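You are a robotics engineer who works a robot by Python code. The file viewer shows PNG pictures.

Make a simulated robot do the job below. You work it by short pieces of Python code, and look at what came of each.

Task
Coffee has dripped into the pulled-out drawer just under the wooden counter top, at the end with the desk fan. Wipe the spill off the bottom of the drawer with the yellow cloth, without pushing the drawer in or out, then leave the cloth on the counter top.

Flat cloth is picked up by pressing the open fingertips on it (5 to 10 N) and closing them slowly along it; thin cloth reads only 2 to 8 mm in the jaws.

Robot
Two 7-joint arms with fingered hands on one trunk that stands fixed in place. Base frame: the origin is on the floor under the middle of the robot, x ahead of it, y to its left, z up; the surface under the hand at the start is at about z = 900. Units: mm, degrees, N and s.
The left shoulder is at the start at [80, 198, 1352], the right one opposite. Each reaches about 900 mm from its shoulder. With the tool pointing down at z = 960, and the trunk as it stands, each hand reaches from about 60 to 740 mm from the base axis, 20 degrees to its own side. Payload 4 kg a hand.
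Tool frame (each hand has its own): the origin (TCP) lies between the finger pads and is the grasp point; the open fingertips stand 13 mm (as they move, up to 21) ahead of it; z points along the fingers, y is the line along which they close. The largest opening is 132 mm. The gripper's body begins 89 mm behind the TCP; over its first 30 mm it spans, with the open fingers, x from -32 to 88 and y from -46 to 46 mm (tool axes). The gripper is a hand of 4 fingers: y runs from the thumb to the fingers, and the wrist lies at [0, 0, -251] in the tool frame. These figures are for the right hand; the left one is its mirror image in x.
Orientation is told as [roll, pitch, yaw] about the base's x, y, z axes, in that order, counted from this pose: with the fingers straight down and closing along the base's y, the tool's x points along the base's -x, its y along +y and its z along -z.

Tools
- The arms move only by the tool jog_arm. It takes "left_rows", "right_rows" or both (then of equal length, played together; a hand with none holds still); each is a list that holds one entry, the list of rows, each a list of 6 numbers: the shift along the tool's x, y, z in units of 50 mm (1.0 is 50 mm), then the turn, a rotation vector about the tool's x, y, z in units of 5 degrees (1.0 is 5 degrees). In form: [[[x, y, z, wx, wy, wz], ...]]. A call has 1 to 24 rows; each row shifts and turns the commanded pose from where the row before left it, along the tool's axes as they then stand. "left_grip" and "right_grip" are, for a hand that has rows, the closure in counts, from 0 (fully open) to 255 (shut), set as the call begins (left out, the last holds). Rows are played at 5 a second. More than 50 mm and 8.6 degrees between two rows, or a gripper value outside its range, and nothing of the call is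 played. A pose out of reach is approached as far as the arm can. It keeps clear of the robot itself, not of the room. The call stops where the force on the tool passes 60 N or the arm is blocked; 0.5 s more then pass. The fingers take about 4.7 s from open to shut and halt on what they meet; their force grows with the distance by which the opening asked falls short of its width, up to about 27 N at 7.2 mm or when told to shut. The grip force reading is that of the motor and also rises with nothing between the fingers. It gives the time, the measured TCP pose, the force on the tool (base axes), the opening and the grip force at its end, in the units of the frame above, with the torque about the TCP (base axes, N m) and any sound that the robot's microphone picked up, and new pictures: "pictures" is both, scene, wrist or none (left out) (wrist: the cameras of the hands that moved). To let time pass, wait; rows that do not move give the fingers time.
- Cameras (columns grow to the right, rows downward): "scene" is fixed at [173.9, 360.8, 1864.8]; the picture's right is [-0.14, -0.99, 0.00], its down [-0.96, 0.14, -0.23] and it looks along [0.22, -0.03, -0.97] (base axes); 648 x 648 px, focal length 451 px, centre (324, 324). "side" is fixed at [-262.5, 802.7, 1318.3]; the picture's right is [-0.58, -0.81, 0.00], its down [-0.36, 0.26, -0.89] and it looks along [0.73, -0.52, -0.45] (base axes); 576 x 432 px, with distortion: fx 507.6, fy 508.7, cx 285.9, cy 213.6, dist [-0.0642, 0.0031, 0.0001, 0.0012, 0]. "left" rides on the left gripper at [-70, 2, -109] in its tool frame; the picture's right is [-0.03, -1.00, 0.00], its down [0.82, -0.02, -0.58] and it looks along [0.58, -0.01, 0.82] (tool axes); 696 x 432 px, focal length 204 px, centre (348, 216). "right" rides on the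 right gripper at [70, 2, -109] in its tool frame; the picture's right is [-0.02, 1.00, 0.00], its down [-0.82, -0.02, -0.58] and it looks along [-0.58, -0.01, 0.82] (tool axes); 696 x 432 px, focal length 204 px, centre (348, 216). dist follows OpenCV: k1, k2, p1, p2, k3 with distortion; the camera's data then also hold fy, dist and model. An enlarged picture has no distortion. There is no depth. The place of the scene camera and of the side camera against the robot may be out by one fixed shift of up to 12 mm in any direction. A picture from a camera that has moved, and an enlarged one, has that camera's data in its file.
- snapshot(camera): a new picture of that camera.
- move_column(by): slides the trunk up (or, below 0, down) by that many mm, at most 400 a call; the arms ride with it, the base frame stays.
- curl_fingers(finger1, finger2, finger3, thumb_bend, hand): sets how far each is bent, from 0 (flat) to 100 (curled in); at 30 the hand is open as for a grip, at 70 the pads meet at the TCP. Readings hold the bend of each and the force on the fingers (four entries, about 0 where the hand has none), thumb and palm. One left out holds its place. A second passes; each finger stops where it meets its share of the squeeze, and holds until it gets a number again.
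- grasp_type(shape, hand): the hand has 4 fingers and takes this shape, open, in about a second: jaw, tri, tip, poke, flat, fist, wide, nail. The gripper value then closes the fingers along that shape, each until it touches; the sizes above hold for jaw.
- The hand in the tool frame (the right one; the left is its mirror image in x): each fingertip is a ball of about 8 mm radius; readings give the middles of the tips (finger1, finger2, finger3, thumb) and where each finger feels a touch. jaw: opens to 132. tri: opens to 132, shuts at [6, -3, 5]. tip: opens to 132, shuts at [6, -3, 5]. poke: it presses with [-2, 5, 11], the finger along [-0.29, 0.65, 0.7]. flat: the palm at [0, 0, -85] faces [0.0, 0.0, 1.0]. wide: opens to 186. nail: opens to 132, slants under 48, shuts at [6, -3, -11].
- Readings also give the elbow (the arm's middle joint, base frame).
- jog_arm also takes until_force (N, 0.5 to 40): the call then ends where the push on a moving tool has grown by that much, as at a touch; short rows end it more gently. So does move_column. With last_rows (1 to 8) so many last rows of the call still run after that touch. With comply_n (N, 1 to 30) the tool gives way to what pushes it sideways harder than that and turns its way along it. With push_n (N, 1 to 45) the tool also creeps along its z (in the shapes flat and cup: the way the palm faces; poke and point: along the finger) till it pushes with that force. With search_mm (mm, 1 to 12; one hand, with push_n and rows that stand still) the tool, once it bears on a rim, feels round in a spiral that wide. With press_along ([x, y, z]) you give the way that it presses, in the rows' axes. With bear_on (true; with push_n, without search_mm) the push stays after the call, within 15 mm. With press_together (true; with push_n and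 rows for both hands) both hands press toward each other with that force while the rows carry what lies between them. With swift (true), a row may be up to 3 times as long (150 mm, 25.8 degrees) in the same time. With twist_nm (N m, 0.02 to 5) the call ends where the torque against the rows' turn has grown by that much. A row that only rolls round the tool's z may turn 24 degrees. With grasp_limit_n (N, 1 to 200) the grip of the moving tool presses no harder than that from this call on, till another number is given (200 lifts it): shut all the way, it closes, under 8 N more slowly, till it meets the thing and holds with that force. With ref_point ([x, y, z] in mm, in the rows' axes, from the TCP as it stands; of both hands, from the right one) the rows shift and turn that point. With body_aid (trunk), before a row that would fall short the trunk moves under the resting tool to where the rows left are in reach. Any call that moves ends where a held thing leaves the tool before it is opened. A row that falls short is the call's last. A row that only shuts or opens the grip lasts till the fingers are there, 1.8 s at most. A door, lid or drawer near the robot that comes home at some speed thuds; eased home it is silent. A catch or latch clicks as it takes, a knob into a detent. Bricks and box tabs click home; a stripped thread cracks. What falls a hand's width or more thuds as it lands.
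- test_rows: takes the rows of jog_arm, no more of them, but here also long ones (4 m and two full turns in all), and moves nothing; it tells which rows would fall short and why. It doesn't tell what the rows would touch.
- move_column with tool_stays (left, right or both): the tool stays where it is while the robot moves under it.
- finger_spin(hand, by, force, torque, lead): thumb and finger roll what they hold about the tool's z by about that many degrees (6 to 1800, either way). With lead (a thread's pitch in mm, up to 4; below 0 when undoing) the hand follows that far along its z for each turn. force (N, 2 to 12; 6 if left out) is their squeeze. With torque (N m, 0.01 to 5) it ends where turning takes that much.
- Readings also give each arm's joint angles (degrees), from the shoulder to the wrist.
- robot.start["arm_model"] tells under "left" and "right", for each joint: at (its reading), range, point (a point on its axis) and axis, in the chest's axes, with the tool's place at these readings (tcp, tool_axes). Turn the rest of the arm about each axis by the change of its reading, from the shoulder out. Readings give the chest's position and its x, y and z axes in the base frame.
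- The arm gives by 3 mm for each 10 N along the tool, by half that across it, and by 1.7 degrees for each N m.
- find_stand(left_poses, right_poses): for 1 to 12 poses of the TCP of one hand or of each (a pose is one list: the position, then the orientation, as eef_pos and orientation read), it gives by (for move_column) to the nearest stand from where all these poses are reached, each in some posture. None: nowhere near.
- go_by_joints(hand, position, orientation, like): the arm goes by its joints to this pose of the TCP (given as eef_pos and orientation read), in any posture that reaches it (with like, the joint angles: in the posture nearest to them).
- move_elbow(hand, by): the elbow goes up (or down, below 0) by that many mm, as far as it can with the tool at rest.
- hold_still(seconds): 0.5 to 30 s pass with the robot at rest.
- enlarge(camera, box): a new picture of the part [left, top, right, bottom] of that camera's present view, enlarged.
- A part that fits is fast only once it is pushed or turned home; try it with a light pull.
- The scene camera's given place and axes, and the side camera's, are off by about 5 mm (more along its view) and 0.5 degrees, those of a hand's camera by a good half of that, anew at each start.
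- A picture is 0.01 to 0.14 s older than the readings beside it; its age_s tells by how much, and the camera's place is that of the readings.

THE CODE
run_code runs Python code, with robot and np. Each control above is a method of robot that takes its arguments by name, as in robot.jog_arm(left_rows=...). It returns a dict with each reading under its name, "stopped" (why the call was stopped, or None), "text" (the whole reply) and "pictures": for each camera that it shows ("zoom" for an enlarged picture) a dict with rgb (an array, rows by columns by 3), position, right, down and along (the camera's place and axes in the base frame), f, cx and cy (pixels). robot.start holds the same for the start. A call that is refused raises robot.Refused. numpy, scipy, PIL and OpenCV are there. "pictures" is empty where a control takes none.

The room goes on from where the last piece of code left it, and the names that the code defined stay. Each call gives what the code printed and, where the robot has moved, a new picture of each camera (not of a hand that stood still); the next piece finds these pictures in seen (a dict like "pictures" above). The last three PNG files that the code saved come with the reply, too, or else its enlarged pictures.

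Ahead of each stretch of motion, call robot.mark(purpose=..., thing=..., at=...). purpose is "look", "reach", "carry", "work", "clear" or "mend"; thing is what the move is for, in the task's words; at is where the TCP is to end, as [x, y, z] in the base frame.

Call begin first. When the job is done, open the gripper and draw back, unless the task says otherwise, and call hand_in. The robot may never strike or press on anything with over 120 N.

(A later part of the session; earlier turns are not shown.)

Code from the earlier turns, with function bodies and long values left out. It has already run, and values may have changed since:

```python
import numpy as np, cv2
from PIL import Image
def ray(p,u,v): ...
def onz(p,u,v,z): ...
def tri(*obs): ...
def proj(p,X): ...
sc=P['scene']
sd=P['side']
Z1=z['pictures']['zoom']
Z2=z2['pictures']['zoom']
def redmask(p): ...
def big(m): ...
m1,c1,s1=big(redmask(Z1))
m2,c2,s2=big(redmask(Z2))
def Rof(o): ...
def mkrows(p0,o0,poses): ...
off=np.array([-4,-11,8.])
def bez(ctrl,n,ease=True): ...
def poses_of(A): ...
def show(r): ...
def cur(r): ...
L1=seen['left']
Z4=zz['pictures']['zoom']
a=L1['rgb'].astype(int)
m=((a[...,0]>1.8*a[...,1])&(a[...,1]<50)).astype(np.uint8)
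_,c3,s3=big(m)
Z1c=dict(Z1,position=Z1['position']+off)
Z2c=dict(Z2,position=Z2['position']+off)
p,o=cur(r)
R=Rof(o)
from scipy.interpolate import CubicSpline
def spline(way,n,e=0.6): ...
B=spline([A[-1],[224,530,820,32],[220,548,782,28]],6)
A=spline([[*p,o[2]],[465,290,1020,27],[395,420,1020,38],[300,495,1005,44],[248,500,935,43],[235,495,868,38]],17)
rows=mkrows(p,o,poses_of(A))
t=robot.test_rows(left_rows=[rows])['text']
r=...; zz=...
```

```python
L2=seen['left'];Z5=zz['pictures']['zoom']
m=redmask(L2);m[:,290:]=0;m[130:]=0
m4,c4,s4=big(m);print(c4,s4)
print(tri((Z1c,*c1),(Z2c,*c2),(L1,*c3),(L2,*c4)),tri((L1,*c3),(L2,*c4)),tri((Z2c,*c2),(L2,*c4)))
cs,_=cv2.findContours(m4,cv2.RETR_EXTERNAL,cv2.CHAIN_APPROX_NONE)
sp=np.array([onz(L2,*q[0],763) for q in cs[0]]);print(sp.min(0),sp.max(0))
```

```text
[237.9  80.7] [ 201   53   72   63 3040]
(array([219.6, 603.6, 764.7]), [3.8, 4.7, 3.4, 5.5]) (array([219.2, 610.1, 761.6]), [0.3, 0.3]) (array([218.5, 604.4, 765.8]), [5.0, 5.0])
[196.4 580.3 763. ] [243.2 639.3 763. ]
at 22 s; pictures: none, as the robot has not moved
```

```python
p,o=cur(r)
A=spline([[*p,o[2]],[228,516,830,33],[221,552,789,27]],7)
rows=mkrows(p,o,poses_of(A));t=robot.test_rows(left_rows=[rows])['text'];print(t)
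if t.startswith('every'):
    robot.mark(purpose='carry',thing='yellow cloth',at=[220,556,779])
    r=robot.jog_arm(left_rows=[rows]);show(r)
    p,o=cur(r)
    rows=mkrows(p,o,[(np.array(p)+k*np.array([0,0.8,-2.5]),o) for k in range(1,9)])
    r=robot.jog_arm(left_rows=[rows],until_force=3);show(r)
    zz=robot.enlarge(camera='side',box=[110,252,350,432])
```

```text
every row is in reach
left fingertips at the last pose, as now bent (base frame): [[234.0, 568.0, 783.0], [203.0, 549.0, 783.0], [210.0, 536.0, 783.0], [241.0, 556.0, 784.0]]
stopped None
time_s 23.6
left_eef_pos [221.9, 551.6, 790.1]
left_orientation [-0.2, 0.0, 27.1]
left_ft_force [1.4, -0.5, 0.4]
left_ft_torque [-0.05, -0.01, 0.06]
left_width 0.2
left_grasp_force 26.9
left_finger forces [0.0, 0.0, 0.0, 0.1, 0.1, 0.0]
left_fingertips [[-18.0, 9.9, 5.1], [18.0, 6.4, 4.9], [18.1, -8.4, 4.4], [-18.8, -3.9, 4.0]]
left_joint angles [68.4, -19.7, 58.2, 49.9, 146.1, 107.1, -165.4]
chest position [3.5, 1.4, 1353.5]
["left joints allow a turn about the tool's z of: [10.0, -340.0]"]
stopped stopped in row 7 (left hand): the force on the tool changed by as much as was asked; the commanded pose now lies on the row's line, as far along as the tool got
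time_s 25.7
left_eef_pos [221.7, 556.3, 775.9]
left_orientation [-0.2, 0.1, 27.1]
left_ft_force [-0.5, -0.9, 0.9]
left_ft_torque [0.01, 0.03, 0.02]
left_width 0.2
left_grasp_force 27.3
left_finger forces [0.0, 0.0, 0.1, 0.0, 0.1, 0.0]
left_fingertips [[-18.0, 9.9, 5.1], [18.0, 6.4, 4.9], [18.0, -9.3, 5.2], [-18.8, -4.2, 3.5]]
left_joint angles [68.7, -17.4, 55.5, 48.3, 147.3, 104.4, -164.5]
chest position [2.9, 3.0, 1354.0]
["left joints allow a turn about the tool's z of: [10.0, -340.0]", "stopped in row 7 (left hand): the force on the tool changed by as much as was asked; the commanded pose now lies on the row's line, as far along as the tool got"]
at 26 s; pictures: scene, left, side, 040_zoom.png
```

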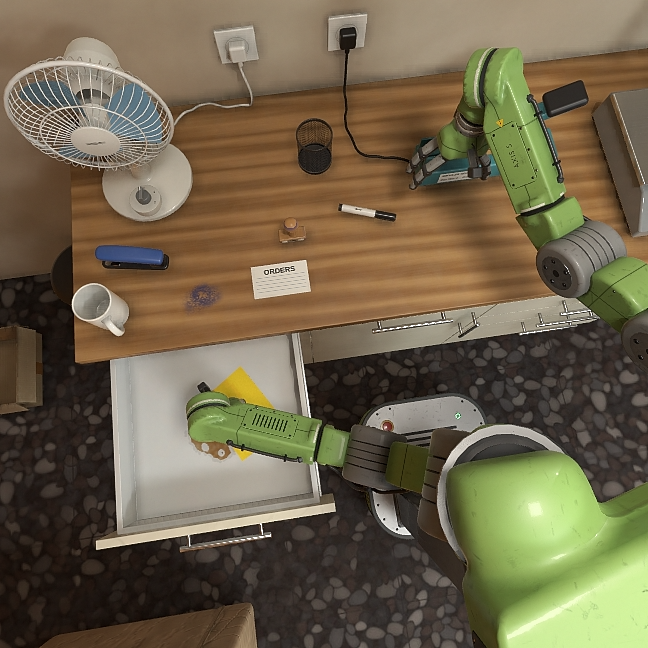

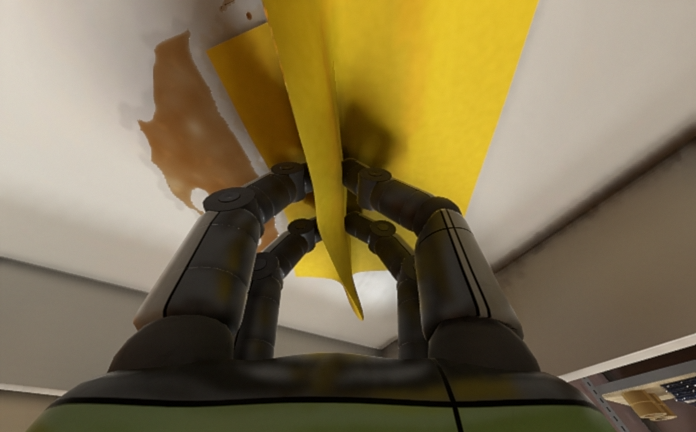

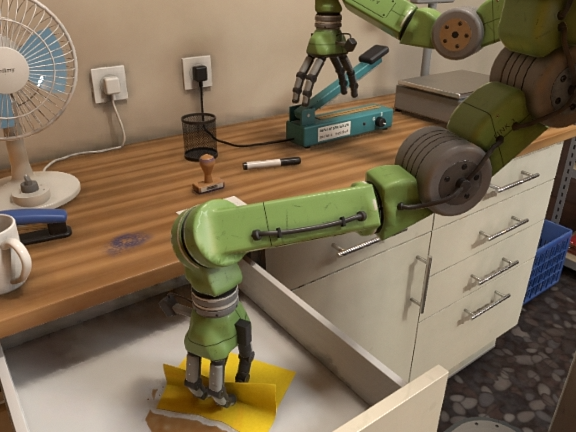

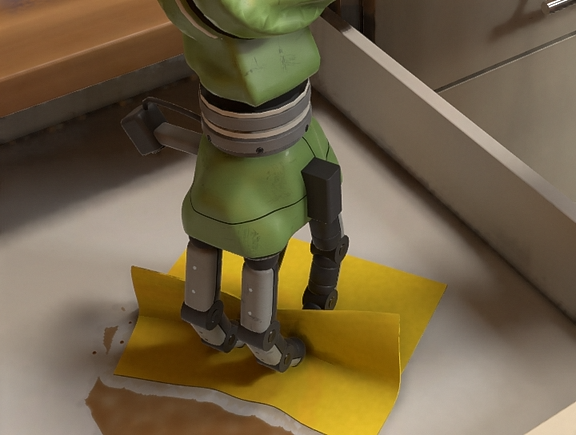

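```python
ZF=761
def rect(p,x0=20,x1=400,y0=390,y1=810,s=2,z=ZF,o=None):
    xs=x1-np.arange(int((x1-x0)*s))/s; ys=y1-np.arange(int((y1-y0)*s))/s
    X,Y=np.meshgrid(xs,ys,indexing='ij');Q=np.stack([X,Y,np.full_like(X,z)],-1)-(p['position']+(0 if o is None else o))
    d=Q@p['along'];u=p['cx']+p['f']*(Q@p['right'])/d;v=p['cy']+p.get('fy',p['f'])*(Q@p['down'])/d
    u[d<1]=-1
    im=cv2.remap(p['rgb'],u.astype('f4'),v.astype('f4'),cv2.INTER_LINEAR).copy()
    for x in range(50*(x0//50+1),x1,50):
        cv2.line(im,(0,int((x1-x)*s)),(12,int((x1-x)*s)),(0,0,255),1);cv2.putText(im,str(x),(14,int((x1-x)*s)+4),0,0.4,(0,0,255),1)
        for y in range(50*(y0//50+1),y1,50): cv2.circle(im,(int((y1-y)*s),int((x1-x)*s)),1,(0,0,255),-1)
    for y in range(50*(y0//50+1),y1,50): cv2.putText(im,str(y),(int((y1-y)*s)-12,12),0,0.4,(0,0,255),1)
    return im
offs=np.array([-3,-4,6.])
def look(name='map.png'):
    a=robot.enlarge(camera='scene',box=[80,300,350,570])['pictures']['zoom']
    b=robot.snapshot(camera='left')['pictures']['left']
    Image.fromarray(np.hstack([rect(a,o=offs),rect(b)])).save(name)
    return a,b
a,b=look()
c=robot.enlarge(camera='scene',box=[160,360,280,480])['pictures']['zoom'];Image.fromarray(c['rgb']).save('z.png')
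```

```text
at 27 s; pictures: map.png, z.png
```

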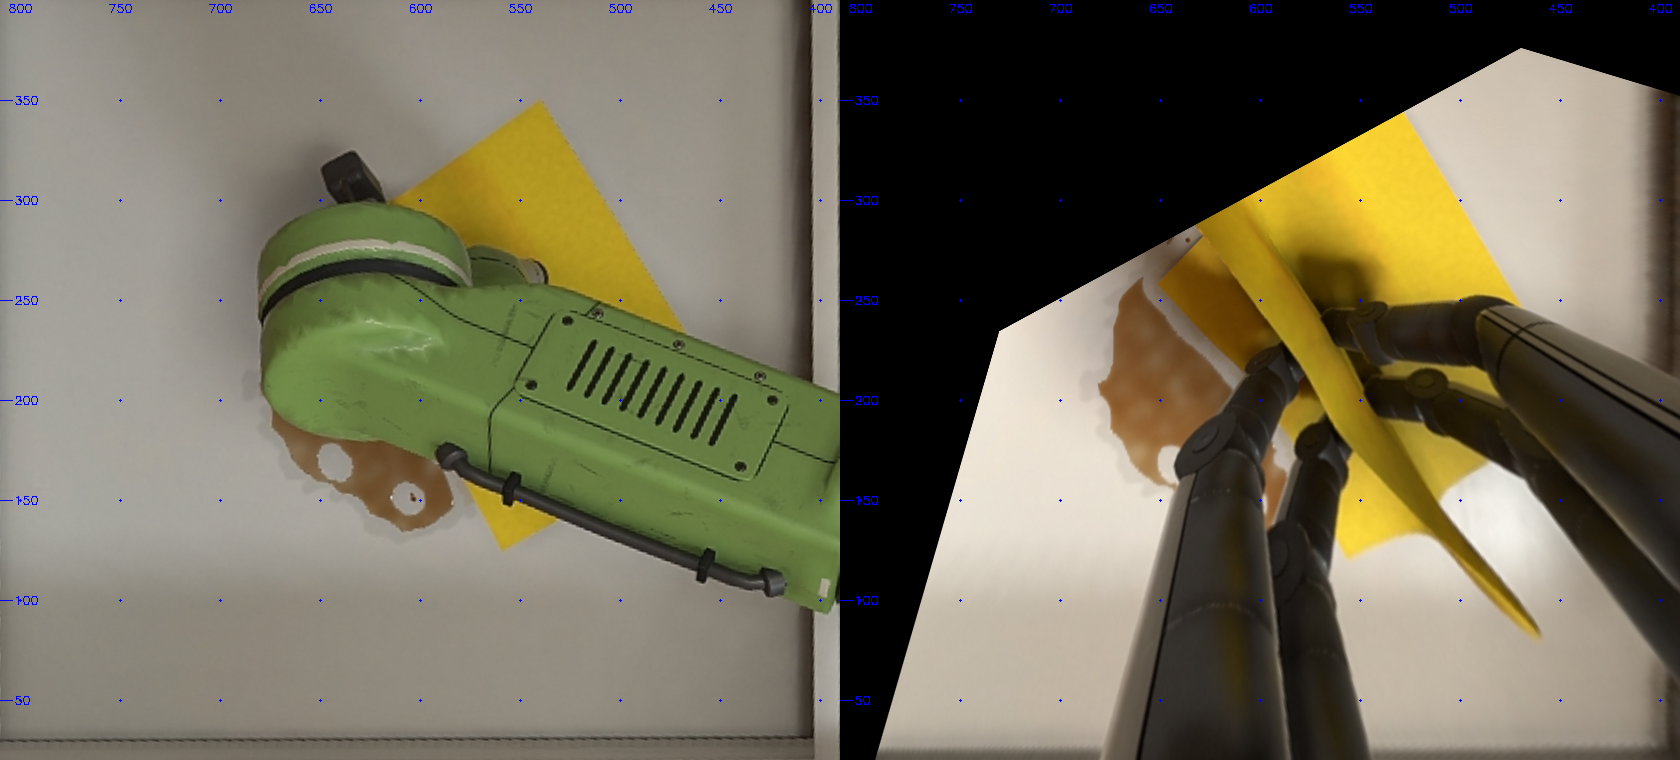

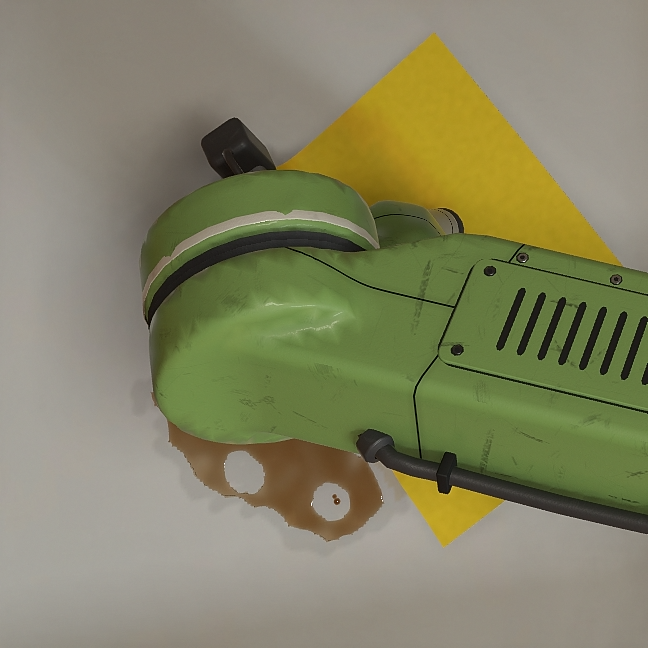

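```python
p,o=cur(r)
def line(p,o,q,yaw,n): 
    return [(np.array(p)+(np.array([q[0],q[1],p[2]])-np.array(p))*k/n,[o[0],o[1],o[2]+(yaw-o[2])*k/n]) for k in range(1,n+1)]
rows=[[0]*6]*2+mkrows(p,o,line(p,o,(212,596),28.5,11))
t=robot.test_rows(left_rows=[rows])['text'];print(t)
robot.mark(purpose='work',thing='coffee spill',at=[212,596,775])
r=robot.jog_arm(left_rows=[rows],push_n=5);show(r)
a,b=look()
```

```text
every row is in reach
left fingertips at the last pose, as now bent (base frame): [[224.0, 613.0, 770.0], [194.0, 593.0, 770.0], [202.0, 579.0, 770.0], [232.0, 600.0, 771.0]]
stopped None
time_s 29.5
left_eef_pos [211.7, 594.2, 776.2]
left_orientation [0.1, 0.2, 28.4]
left_ft_force [-0.5, -0.8, 5.9]
left_ft_torque [-0.02, 0.01, 0.04]
left_width 0.2
left_grasp_force 27.3
left_finger forces [0.0, 0.1, 0.1, 0.1, 0.1, 0.0]
left_fingertips [[-18.0, 9.9, 5.1], [18.0, 6.4, 4.9], [18.0, -9.3, 5.2], [-18.8, -4.2, 3.5]]
left_joint angles [71.7, -8.4, 51.2, 42.3, 147.8, 102.9, -165.4]
chest position [2.7, 1.3, 1354.2]
["left joints allow a turn about the tool's z of: [10.0, -340.0]"]
at 30 s; pictures: scene, left, side, map.png
```

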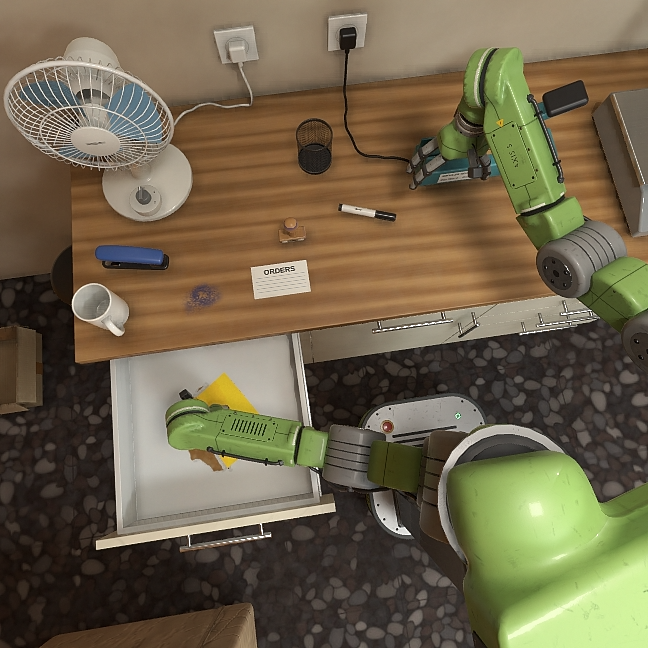

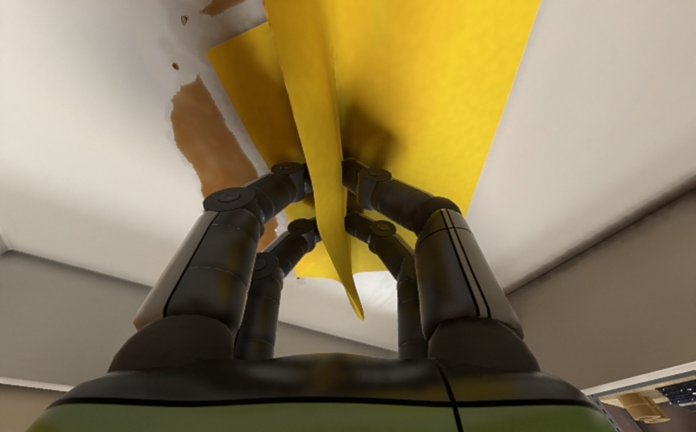

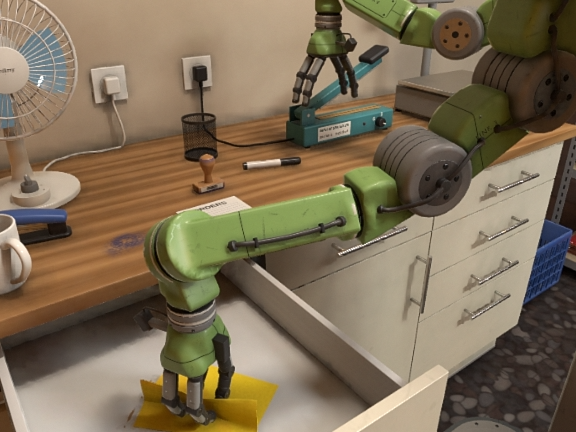

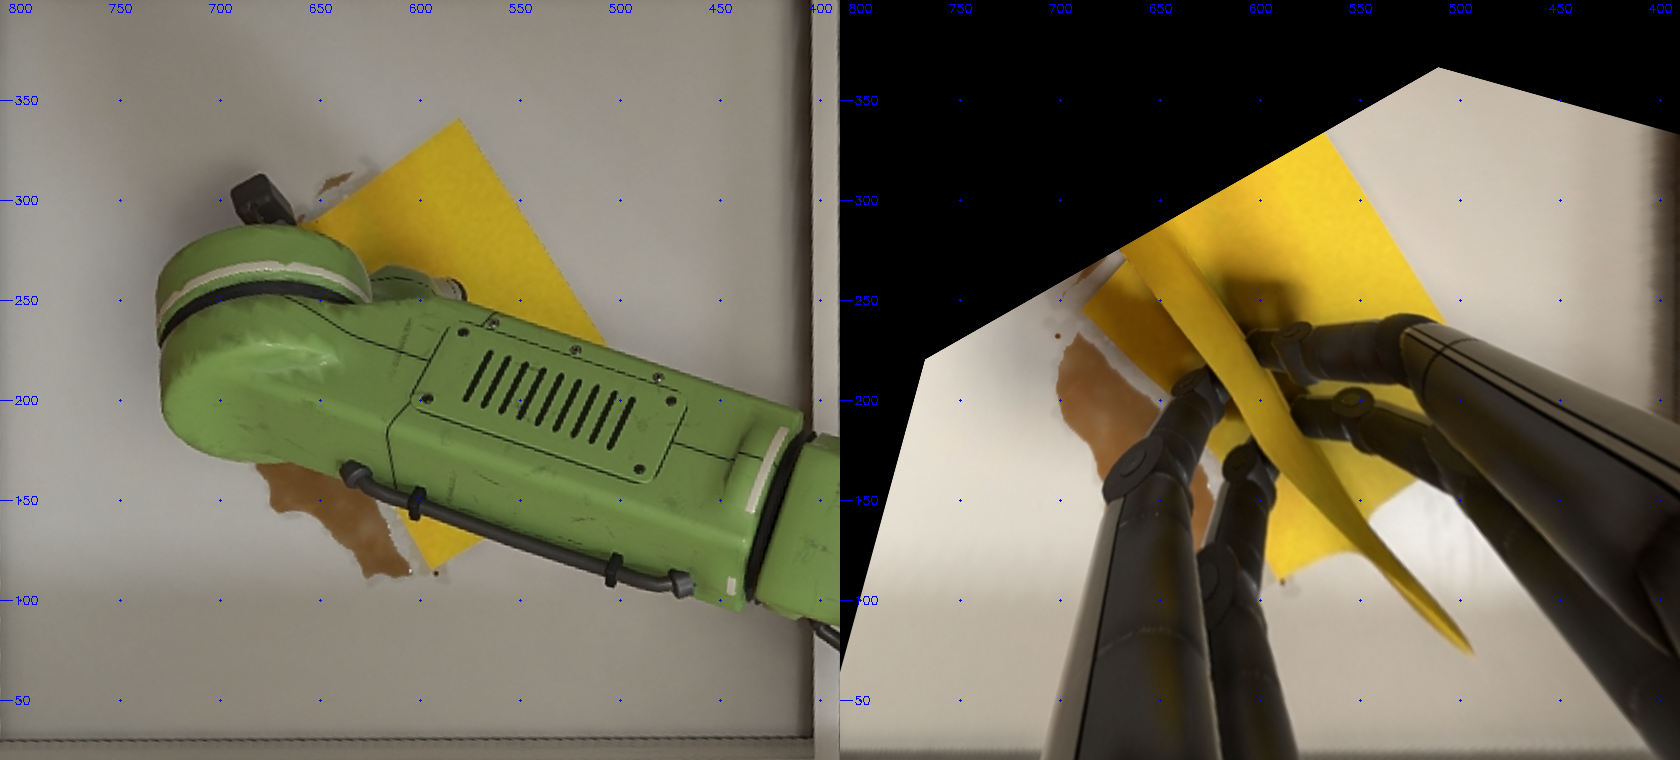

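```python
e0=robot.enlarge(camera='left',box=[120,0,440,200])['pictures']['zoom']
s0=robot.enlarge(camera='scene',box=[150,360,280,490])['pictures']['zoom']
r=robot.hold_still(seconds=3);show(r)
e1=robot.enlarge(camera='left',box=[120,0,440,200])['pictures']['zoom']
s1=robot.enlarge(camera='scene',box=[150,360,280,490])['pictures']['zoom']
d1=robot.enlarge(camera='side',box=[100,297,280,432])['pictures']['zoom']
Image.fromarray(np.hstack([e0['rgb'],e1['rgb']])).save('e.png');Image.fromarray(np.hstack([s0['rgb'],s1['rgb']])).save('s.png');Image.fromarray(d1['rgb']).save('d.png')
```

```text
stopped None
time_s 33.1
left_eef_pos [211.7, 594.1, 776.2]
left_orientation [0.1, 0.2, 28.4]
left_ft_force [-0.4, -1.5, 5.4]
left_ft_torque [0.01, 0.02, 0.04]
left_width 0.2
left_grasp_force 27.0
left_finger forces [0.1, 0.0, 0.0, 0.0, 0.1, 0.0]
left_fingertips [[-18.0, 9.9, 5.1], [18.0, 6.4, 4.9], [18.0, -9.3, 5.2], [-18.8, -4.2, 3.5]]
left_joint angles [71.6, -8.4, 51.3, 42.4, 147.8, 102.8, -165.4]
chest position [2.7, 1.2, 1354.2]
at 33 s; pictures: scene, side, e.png, s.png, d.png
```

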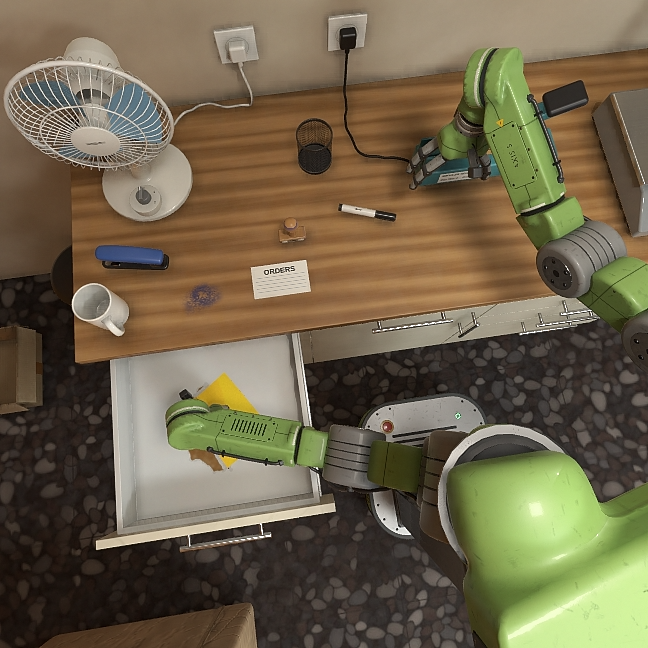

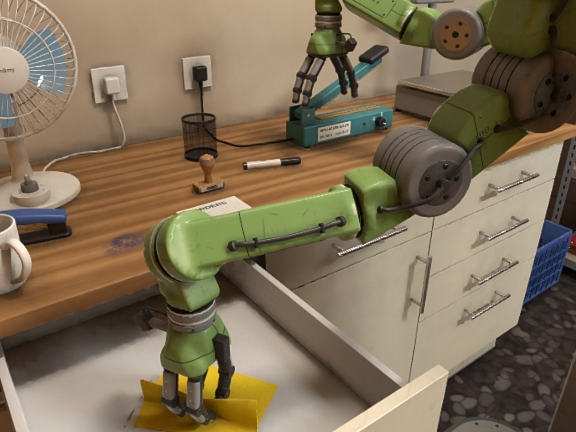

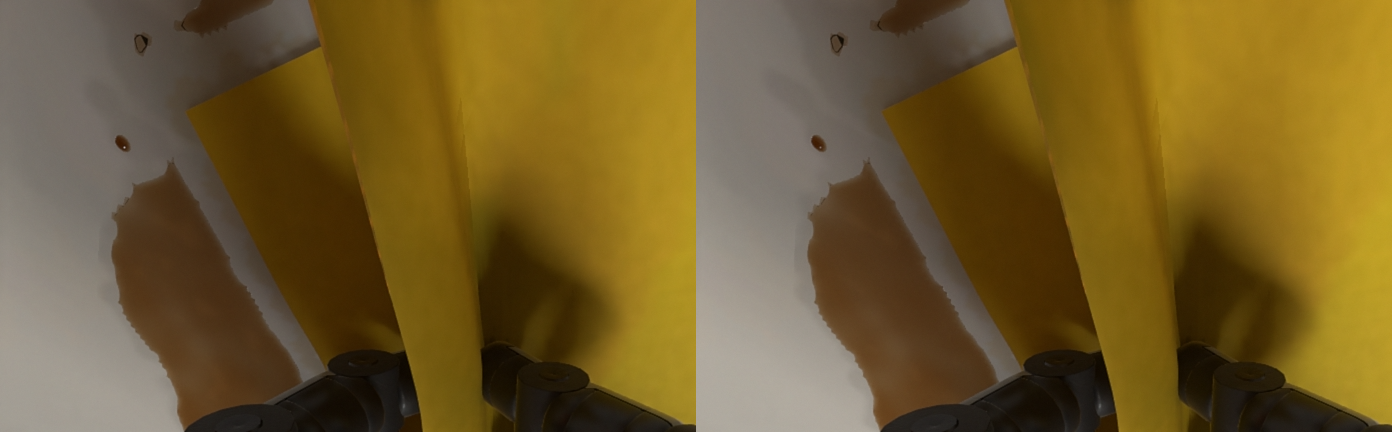

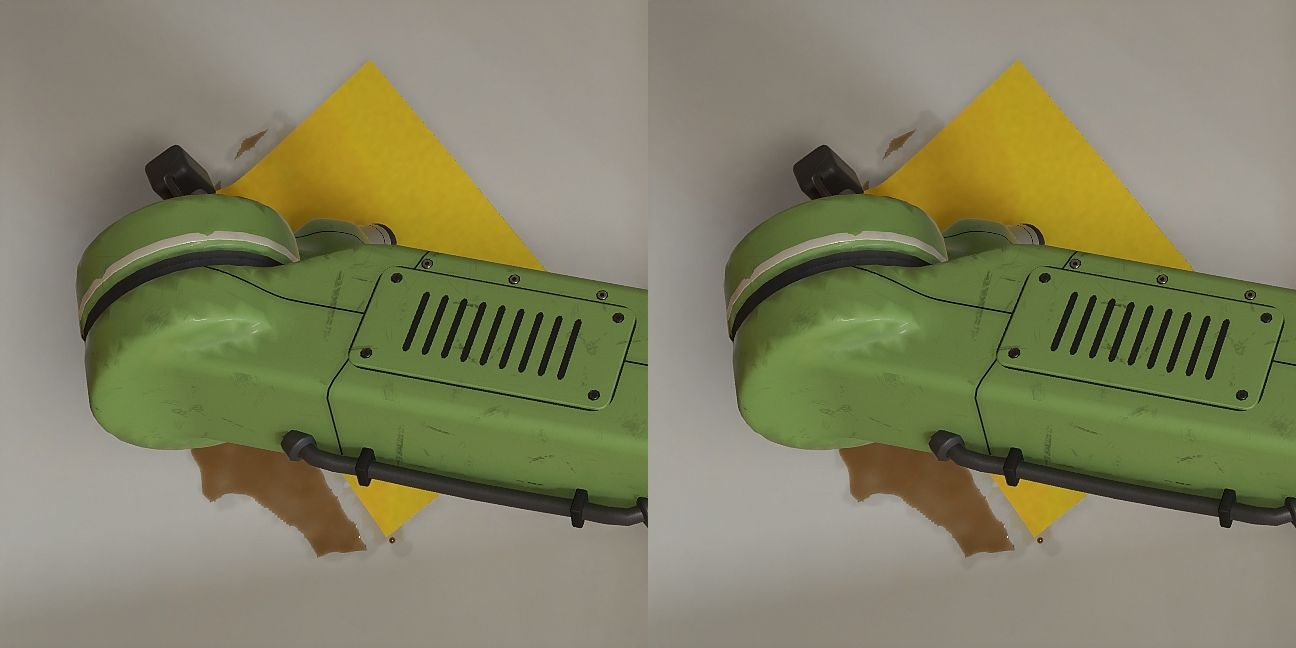

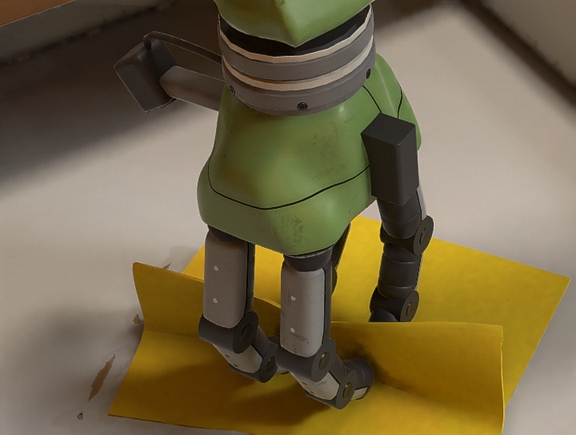

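```python
p,o=cur(r)
q=np.array(p[:2])+19*np.array([-0.55,0.835])
rows=mkrows(p,o,line(p,o,q,29.5,24))
robot.mark(purpose='work',thing='coffee spill',at=[*q,775])
r=robot.jog_arm(left_rows=[rows],push_n=5);show(r)
a,b=look()
```

```text
stopped None
time_s 38.4
left_eef_pos [200.6, 609.4, 775.9]
left_orientation [0.0, 0.1, 29.7]
left_ft_force [1.2, 0.2, 4.0]
left_ft_torque [-0.02, 0.05, 0.03]
left_width 0.2
left_grasp_force 27.0
left_finger forces [0.1, 0.1, 0.0, 0.1, 0.0, 0.0]
left_fingertips [[-18.0, 9.9, 5.1], [18.0, 6.4, 4.9], [18.0, -9.3, 5.2], [-18.8, -4.2, 3.5]]
left_joint angles [73.9, -5.1, 49.5, 40.4, 148.4, 102.0, -166.0]
chest position [2.8, 1.3, 1354.2]
["left joints allow a turn about the tool's z of: [10.0, -340.0]"]
at 39 s; pictures: scene, left, side, map.png
```

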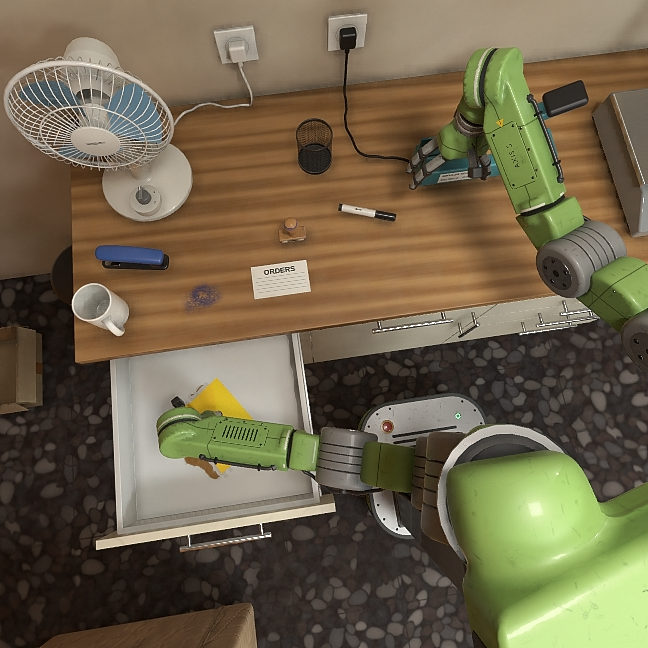

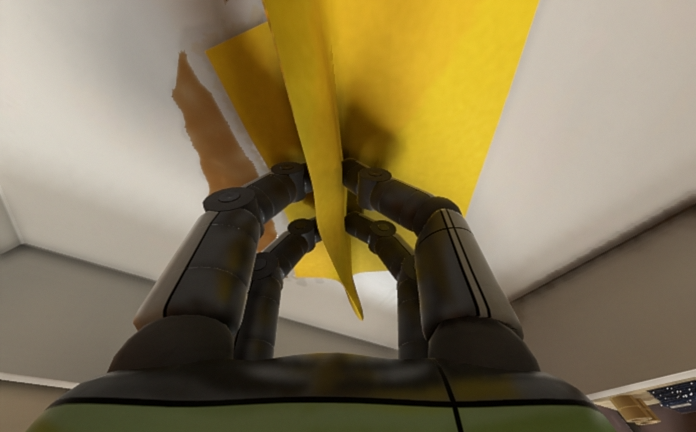

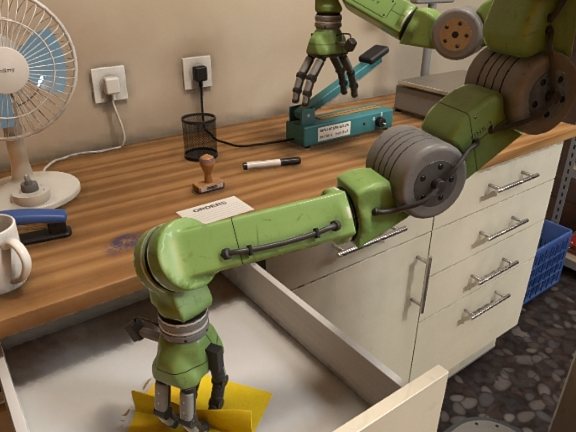

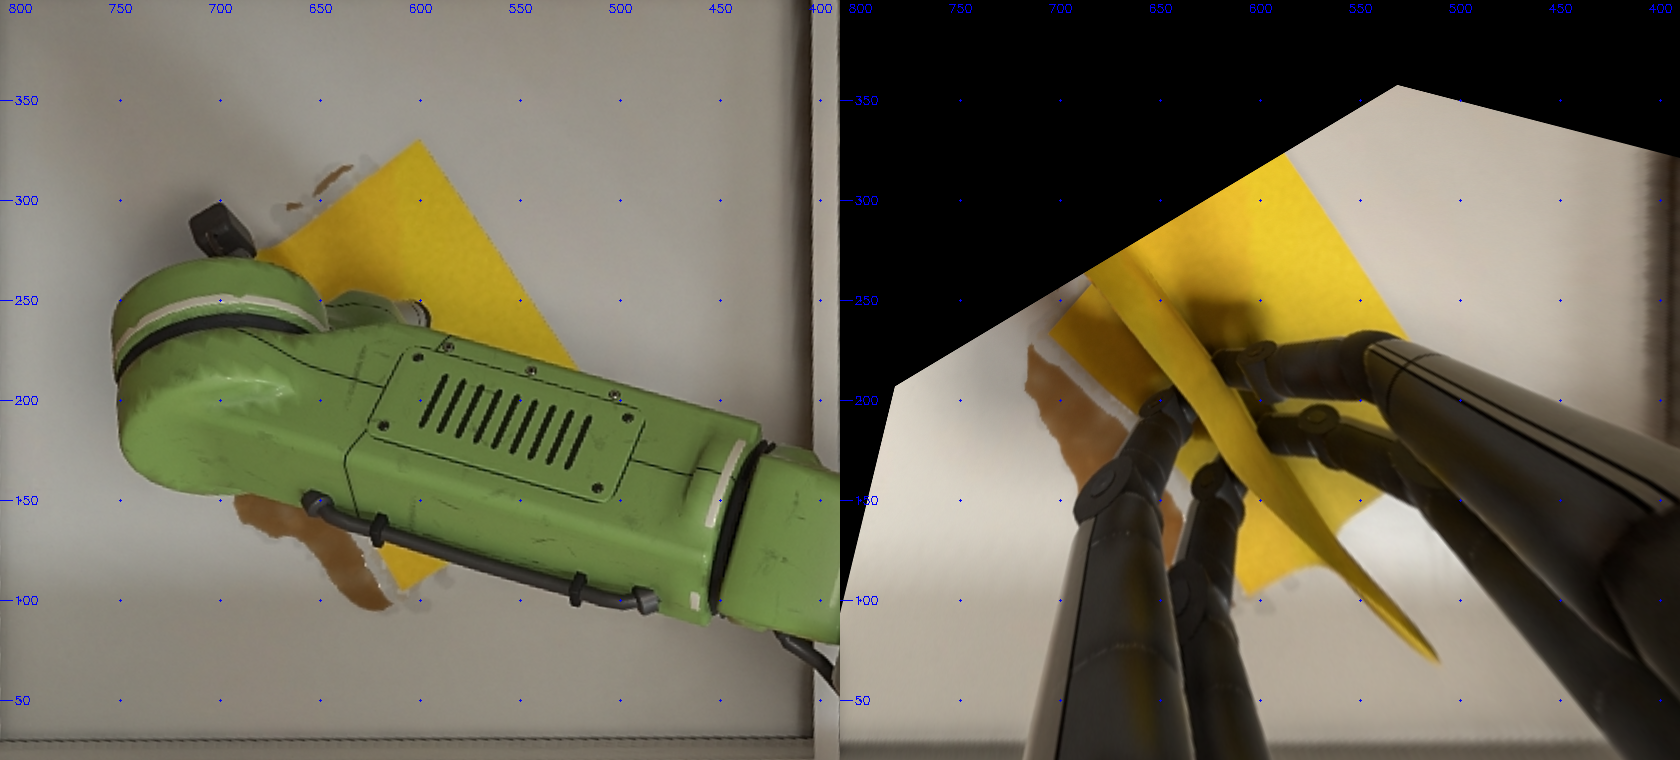

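```python
p,o=cur(r);pb=np.array(p);nrm=np.array([-0.6,0.8,0])
def at(s,z,yaw): q=pb+s*nrm;return [q[0],q[1],z,yaw]
A=spline([[*p,o[2]],at(4,808,31),at(24,842,34)],6)
B=spline([A[-1],at(55,843,36),at(74,828,36),at(78,785,36)],8)
rows=mkrows(p,o,poses_of(A));t=robot.test_rows(left_rows=[mkrows(p,o,poses_of(np.r_[A,B]))])['text'];print(t)
if t.startswith('every'):
    robot.mark(purpose='work',thing='coffee spill',at=at(78,776,0)[:3])
    r=robot.jog_arm(left_rows=[rows]);show(r)
    a,b=look()
    d1=robot.enlarge(camera='side',box=[80,282,280,432])['pictures']['zoom'];Image.fromarray(d1['rgb']).save('d.png')
```

```text
every row is in reach
left fingertips at the last pose, as now bent (base frame): [[163.0, 692.0, 777.0], [136.0, 668.0, 777.0], [145.0, 655.0, 777.0], [173.0, 680.0, 778.0]]
stopped None
time_s 40.2
left_eef_pos [185.4, 630.8, 840.7]
left_orientation [0.3, -0.2, 34.0]
left_ft_force [0.4, -0.4, -0.2]
left_ft_torque [0.01, -0.01, 0.01]
left_width 0.2
left_grasp_force 27.5
left_finger forces [0.1, 0.0, 0.1, 0.0, 0.0, 0.0]
left_fingertips [[-18.0, 9.9, 5.1], [18.0, 6.4, 4.9], [18.0, -9.3, 5.2], [-18.8, -4.2, 3.5]]
left_joint angles [76.5, -6.3, 58.2, 41.3, 142.7, 113.7, -169.9]
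chest position [4.2, 2.2, 1354.5]
["left joints allow a turn about the tool's z of: [0.0, -350.0]"]
at 41 s; pictures: scene, left, side, map.png, d.png
```

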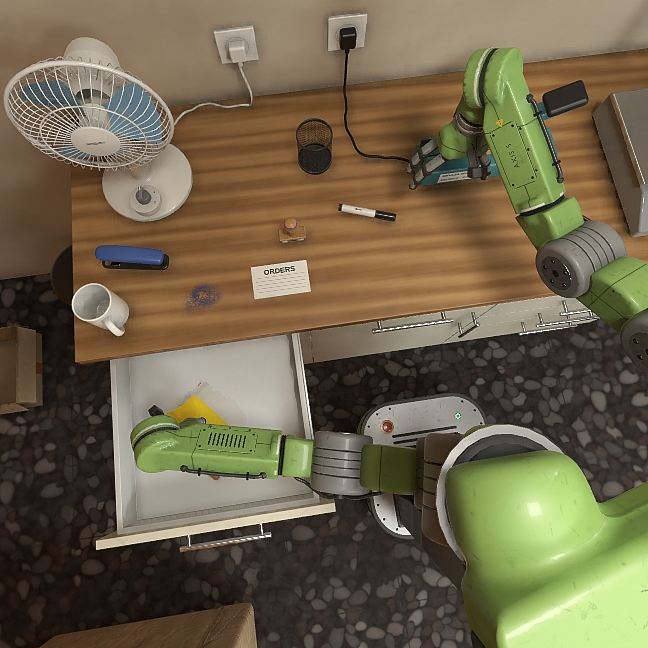

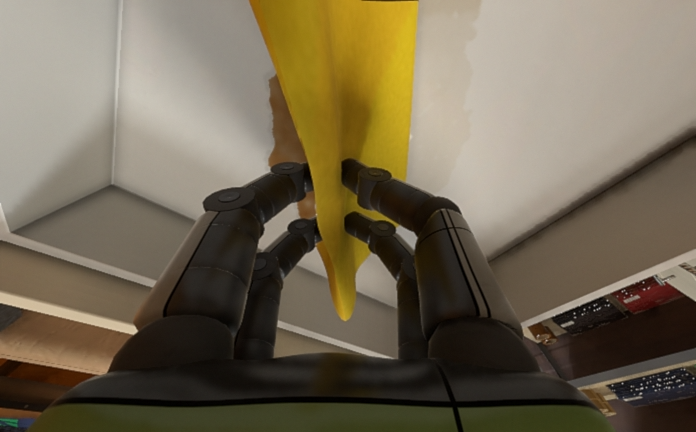

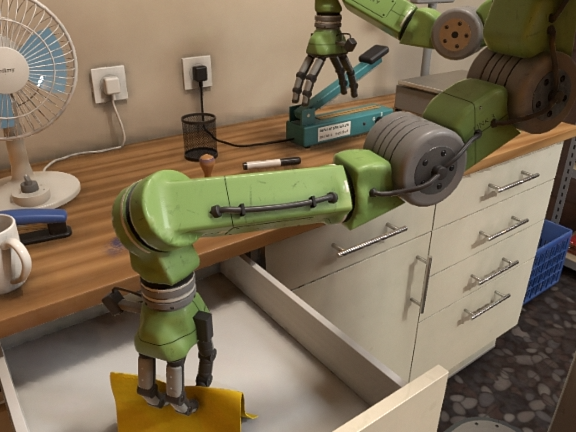

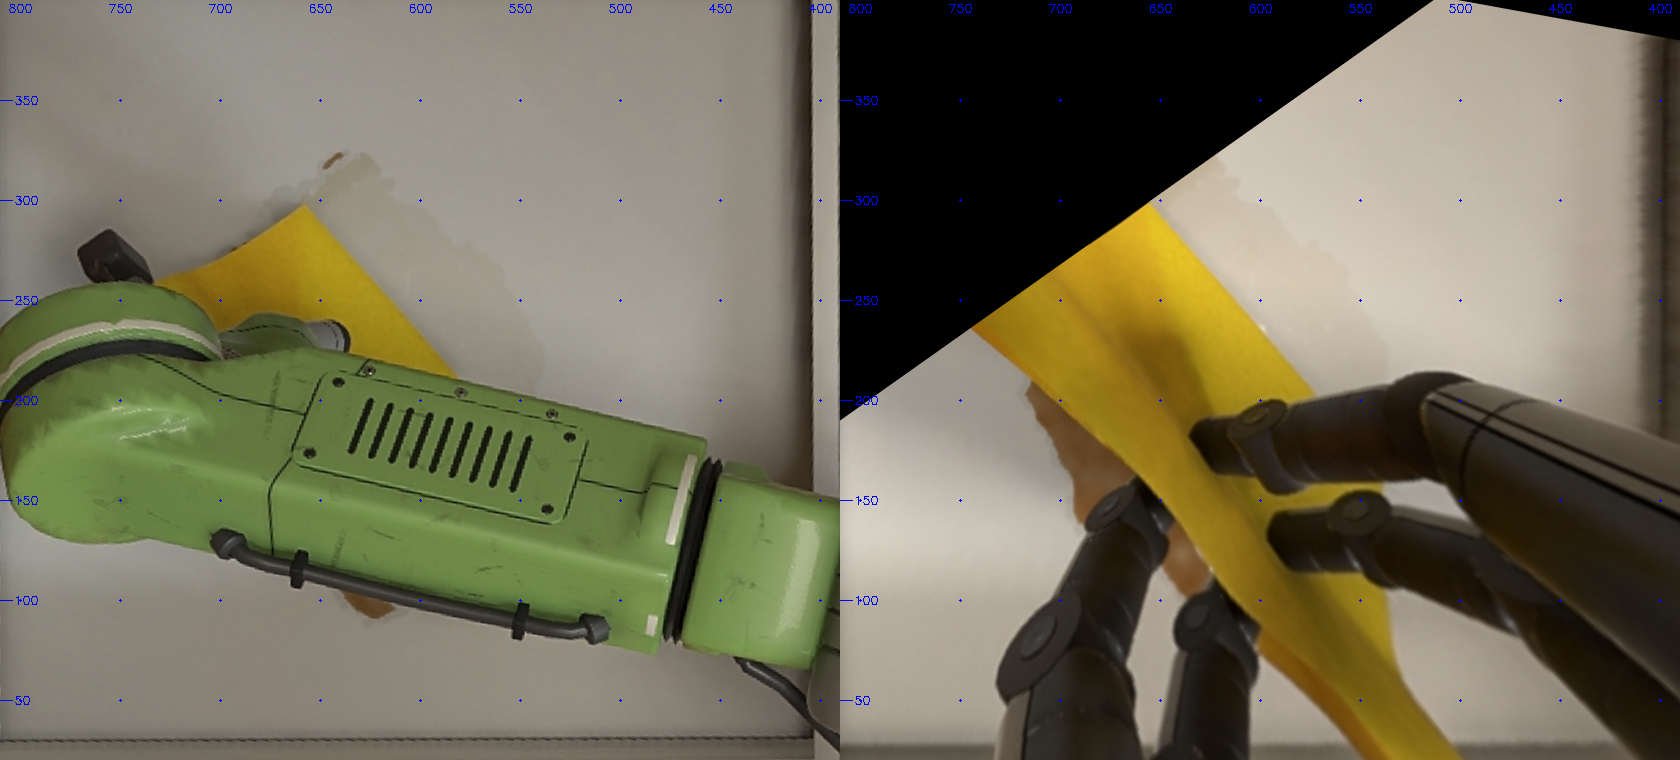

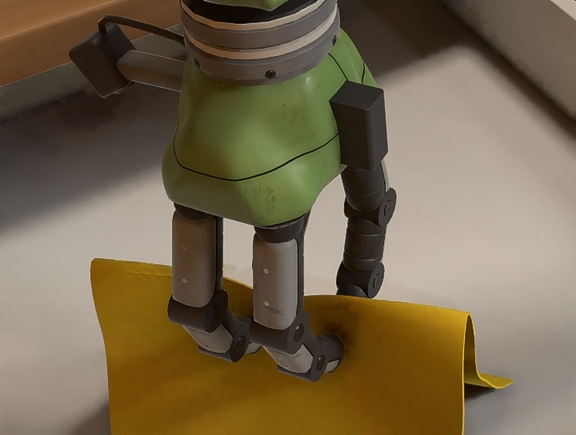

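```python
p,o=cur(r)
B=spline([[*p,o[2]],[165,653,845,36],[153,668,830,36],[151,670,783,36]],11)
rows=mkrows(p,o,poses_of(B));t=robot.test_rows(left_rows=[rows])['text'];print(t)
if t.startswith('every'):
    robot.mark(purpose='work',thing='coffee spill',at=[151,670,776])
    r=robot.jog_arm(left_rows=[rows],pictures='wrist');show(r)
    w0=r['pictures']['left']
    r=robot.jog_arm(left_rows=[[[0]*6]*12],push_n=4);show(r)
    a,b=look()
    Image.fromarray(rect(w0)).save('w0.png')
```

```text
every row is in reach
left fingertips at the last pose, as now bent (base frame): [[161.0, 688.0, 776.0], [134.0, 664.0, 776.0], [143.0, 651.0, 777.0], [171.0, 676.0, 777.0]]
stopped None
time_s 43.2
left_eef_pos [151.9, 669.5, 783.4]
left_orientation [-0.1, 0.2, 35.9]
left_ft_force [-0.4, -0.3, -0.2]
left_ft_torque [0.04, -0.02, 0.0]
left_width 0.2
left_grasp_force 26.9
left_finger forces [0.0, 0.0, 0.0, 0.1, 0.1, 0.0]
left_fingertips [[-17.9, 8.7, 5.3], [18.0, 6.4, 4.9], [18.0, -9.3, 5.2], [-18.8, -4.2, 3.5]]
left_joint angles [81.5, 8.5, 41.7, 32.9, 149.2, 100.1, -166.4]
chest position [4.2, 2.6, 1354.5]
["left joints allow a turn about the tool's z of: [10.0, -340.0]"]
stopped None
time_s 46.1
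left_eef_pos [152.4, 668.6, 775.0]
left_orientation [0.0, 0.1, 36.0]
left_ft_force [0.3, 0.1, 4.6]
left_ft_torque [-0.01, 0.0, -0.01]
left_width 0.2
left_grasp_force 27.3
left_finger forces [0.0, 0.1, 0.0, 0.0, 0.0, 0.0]
left_fingertips [[-17.9, 8.7, 5.3], [18.0, 6.4, 4.9], [18.0, -9.3, 5.2], [-18.8, -4.2, 3.5]]
left_joint angles [81.5, 9.3, 40.1, 32.5, 149.9, 98.4, -165.6]
chest position [4.1, 2.0, 1354.5]
["left joints allow a turn about the tool's z of: [10.0, -340.0]"]
at 46 s; pictures: scene, left, side, map.png, w0.png
```

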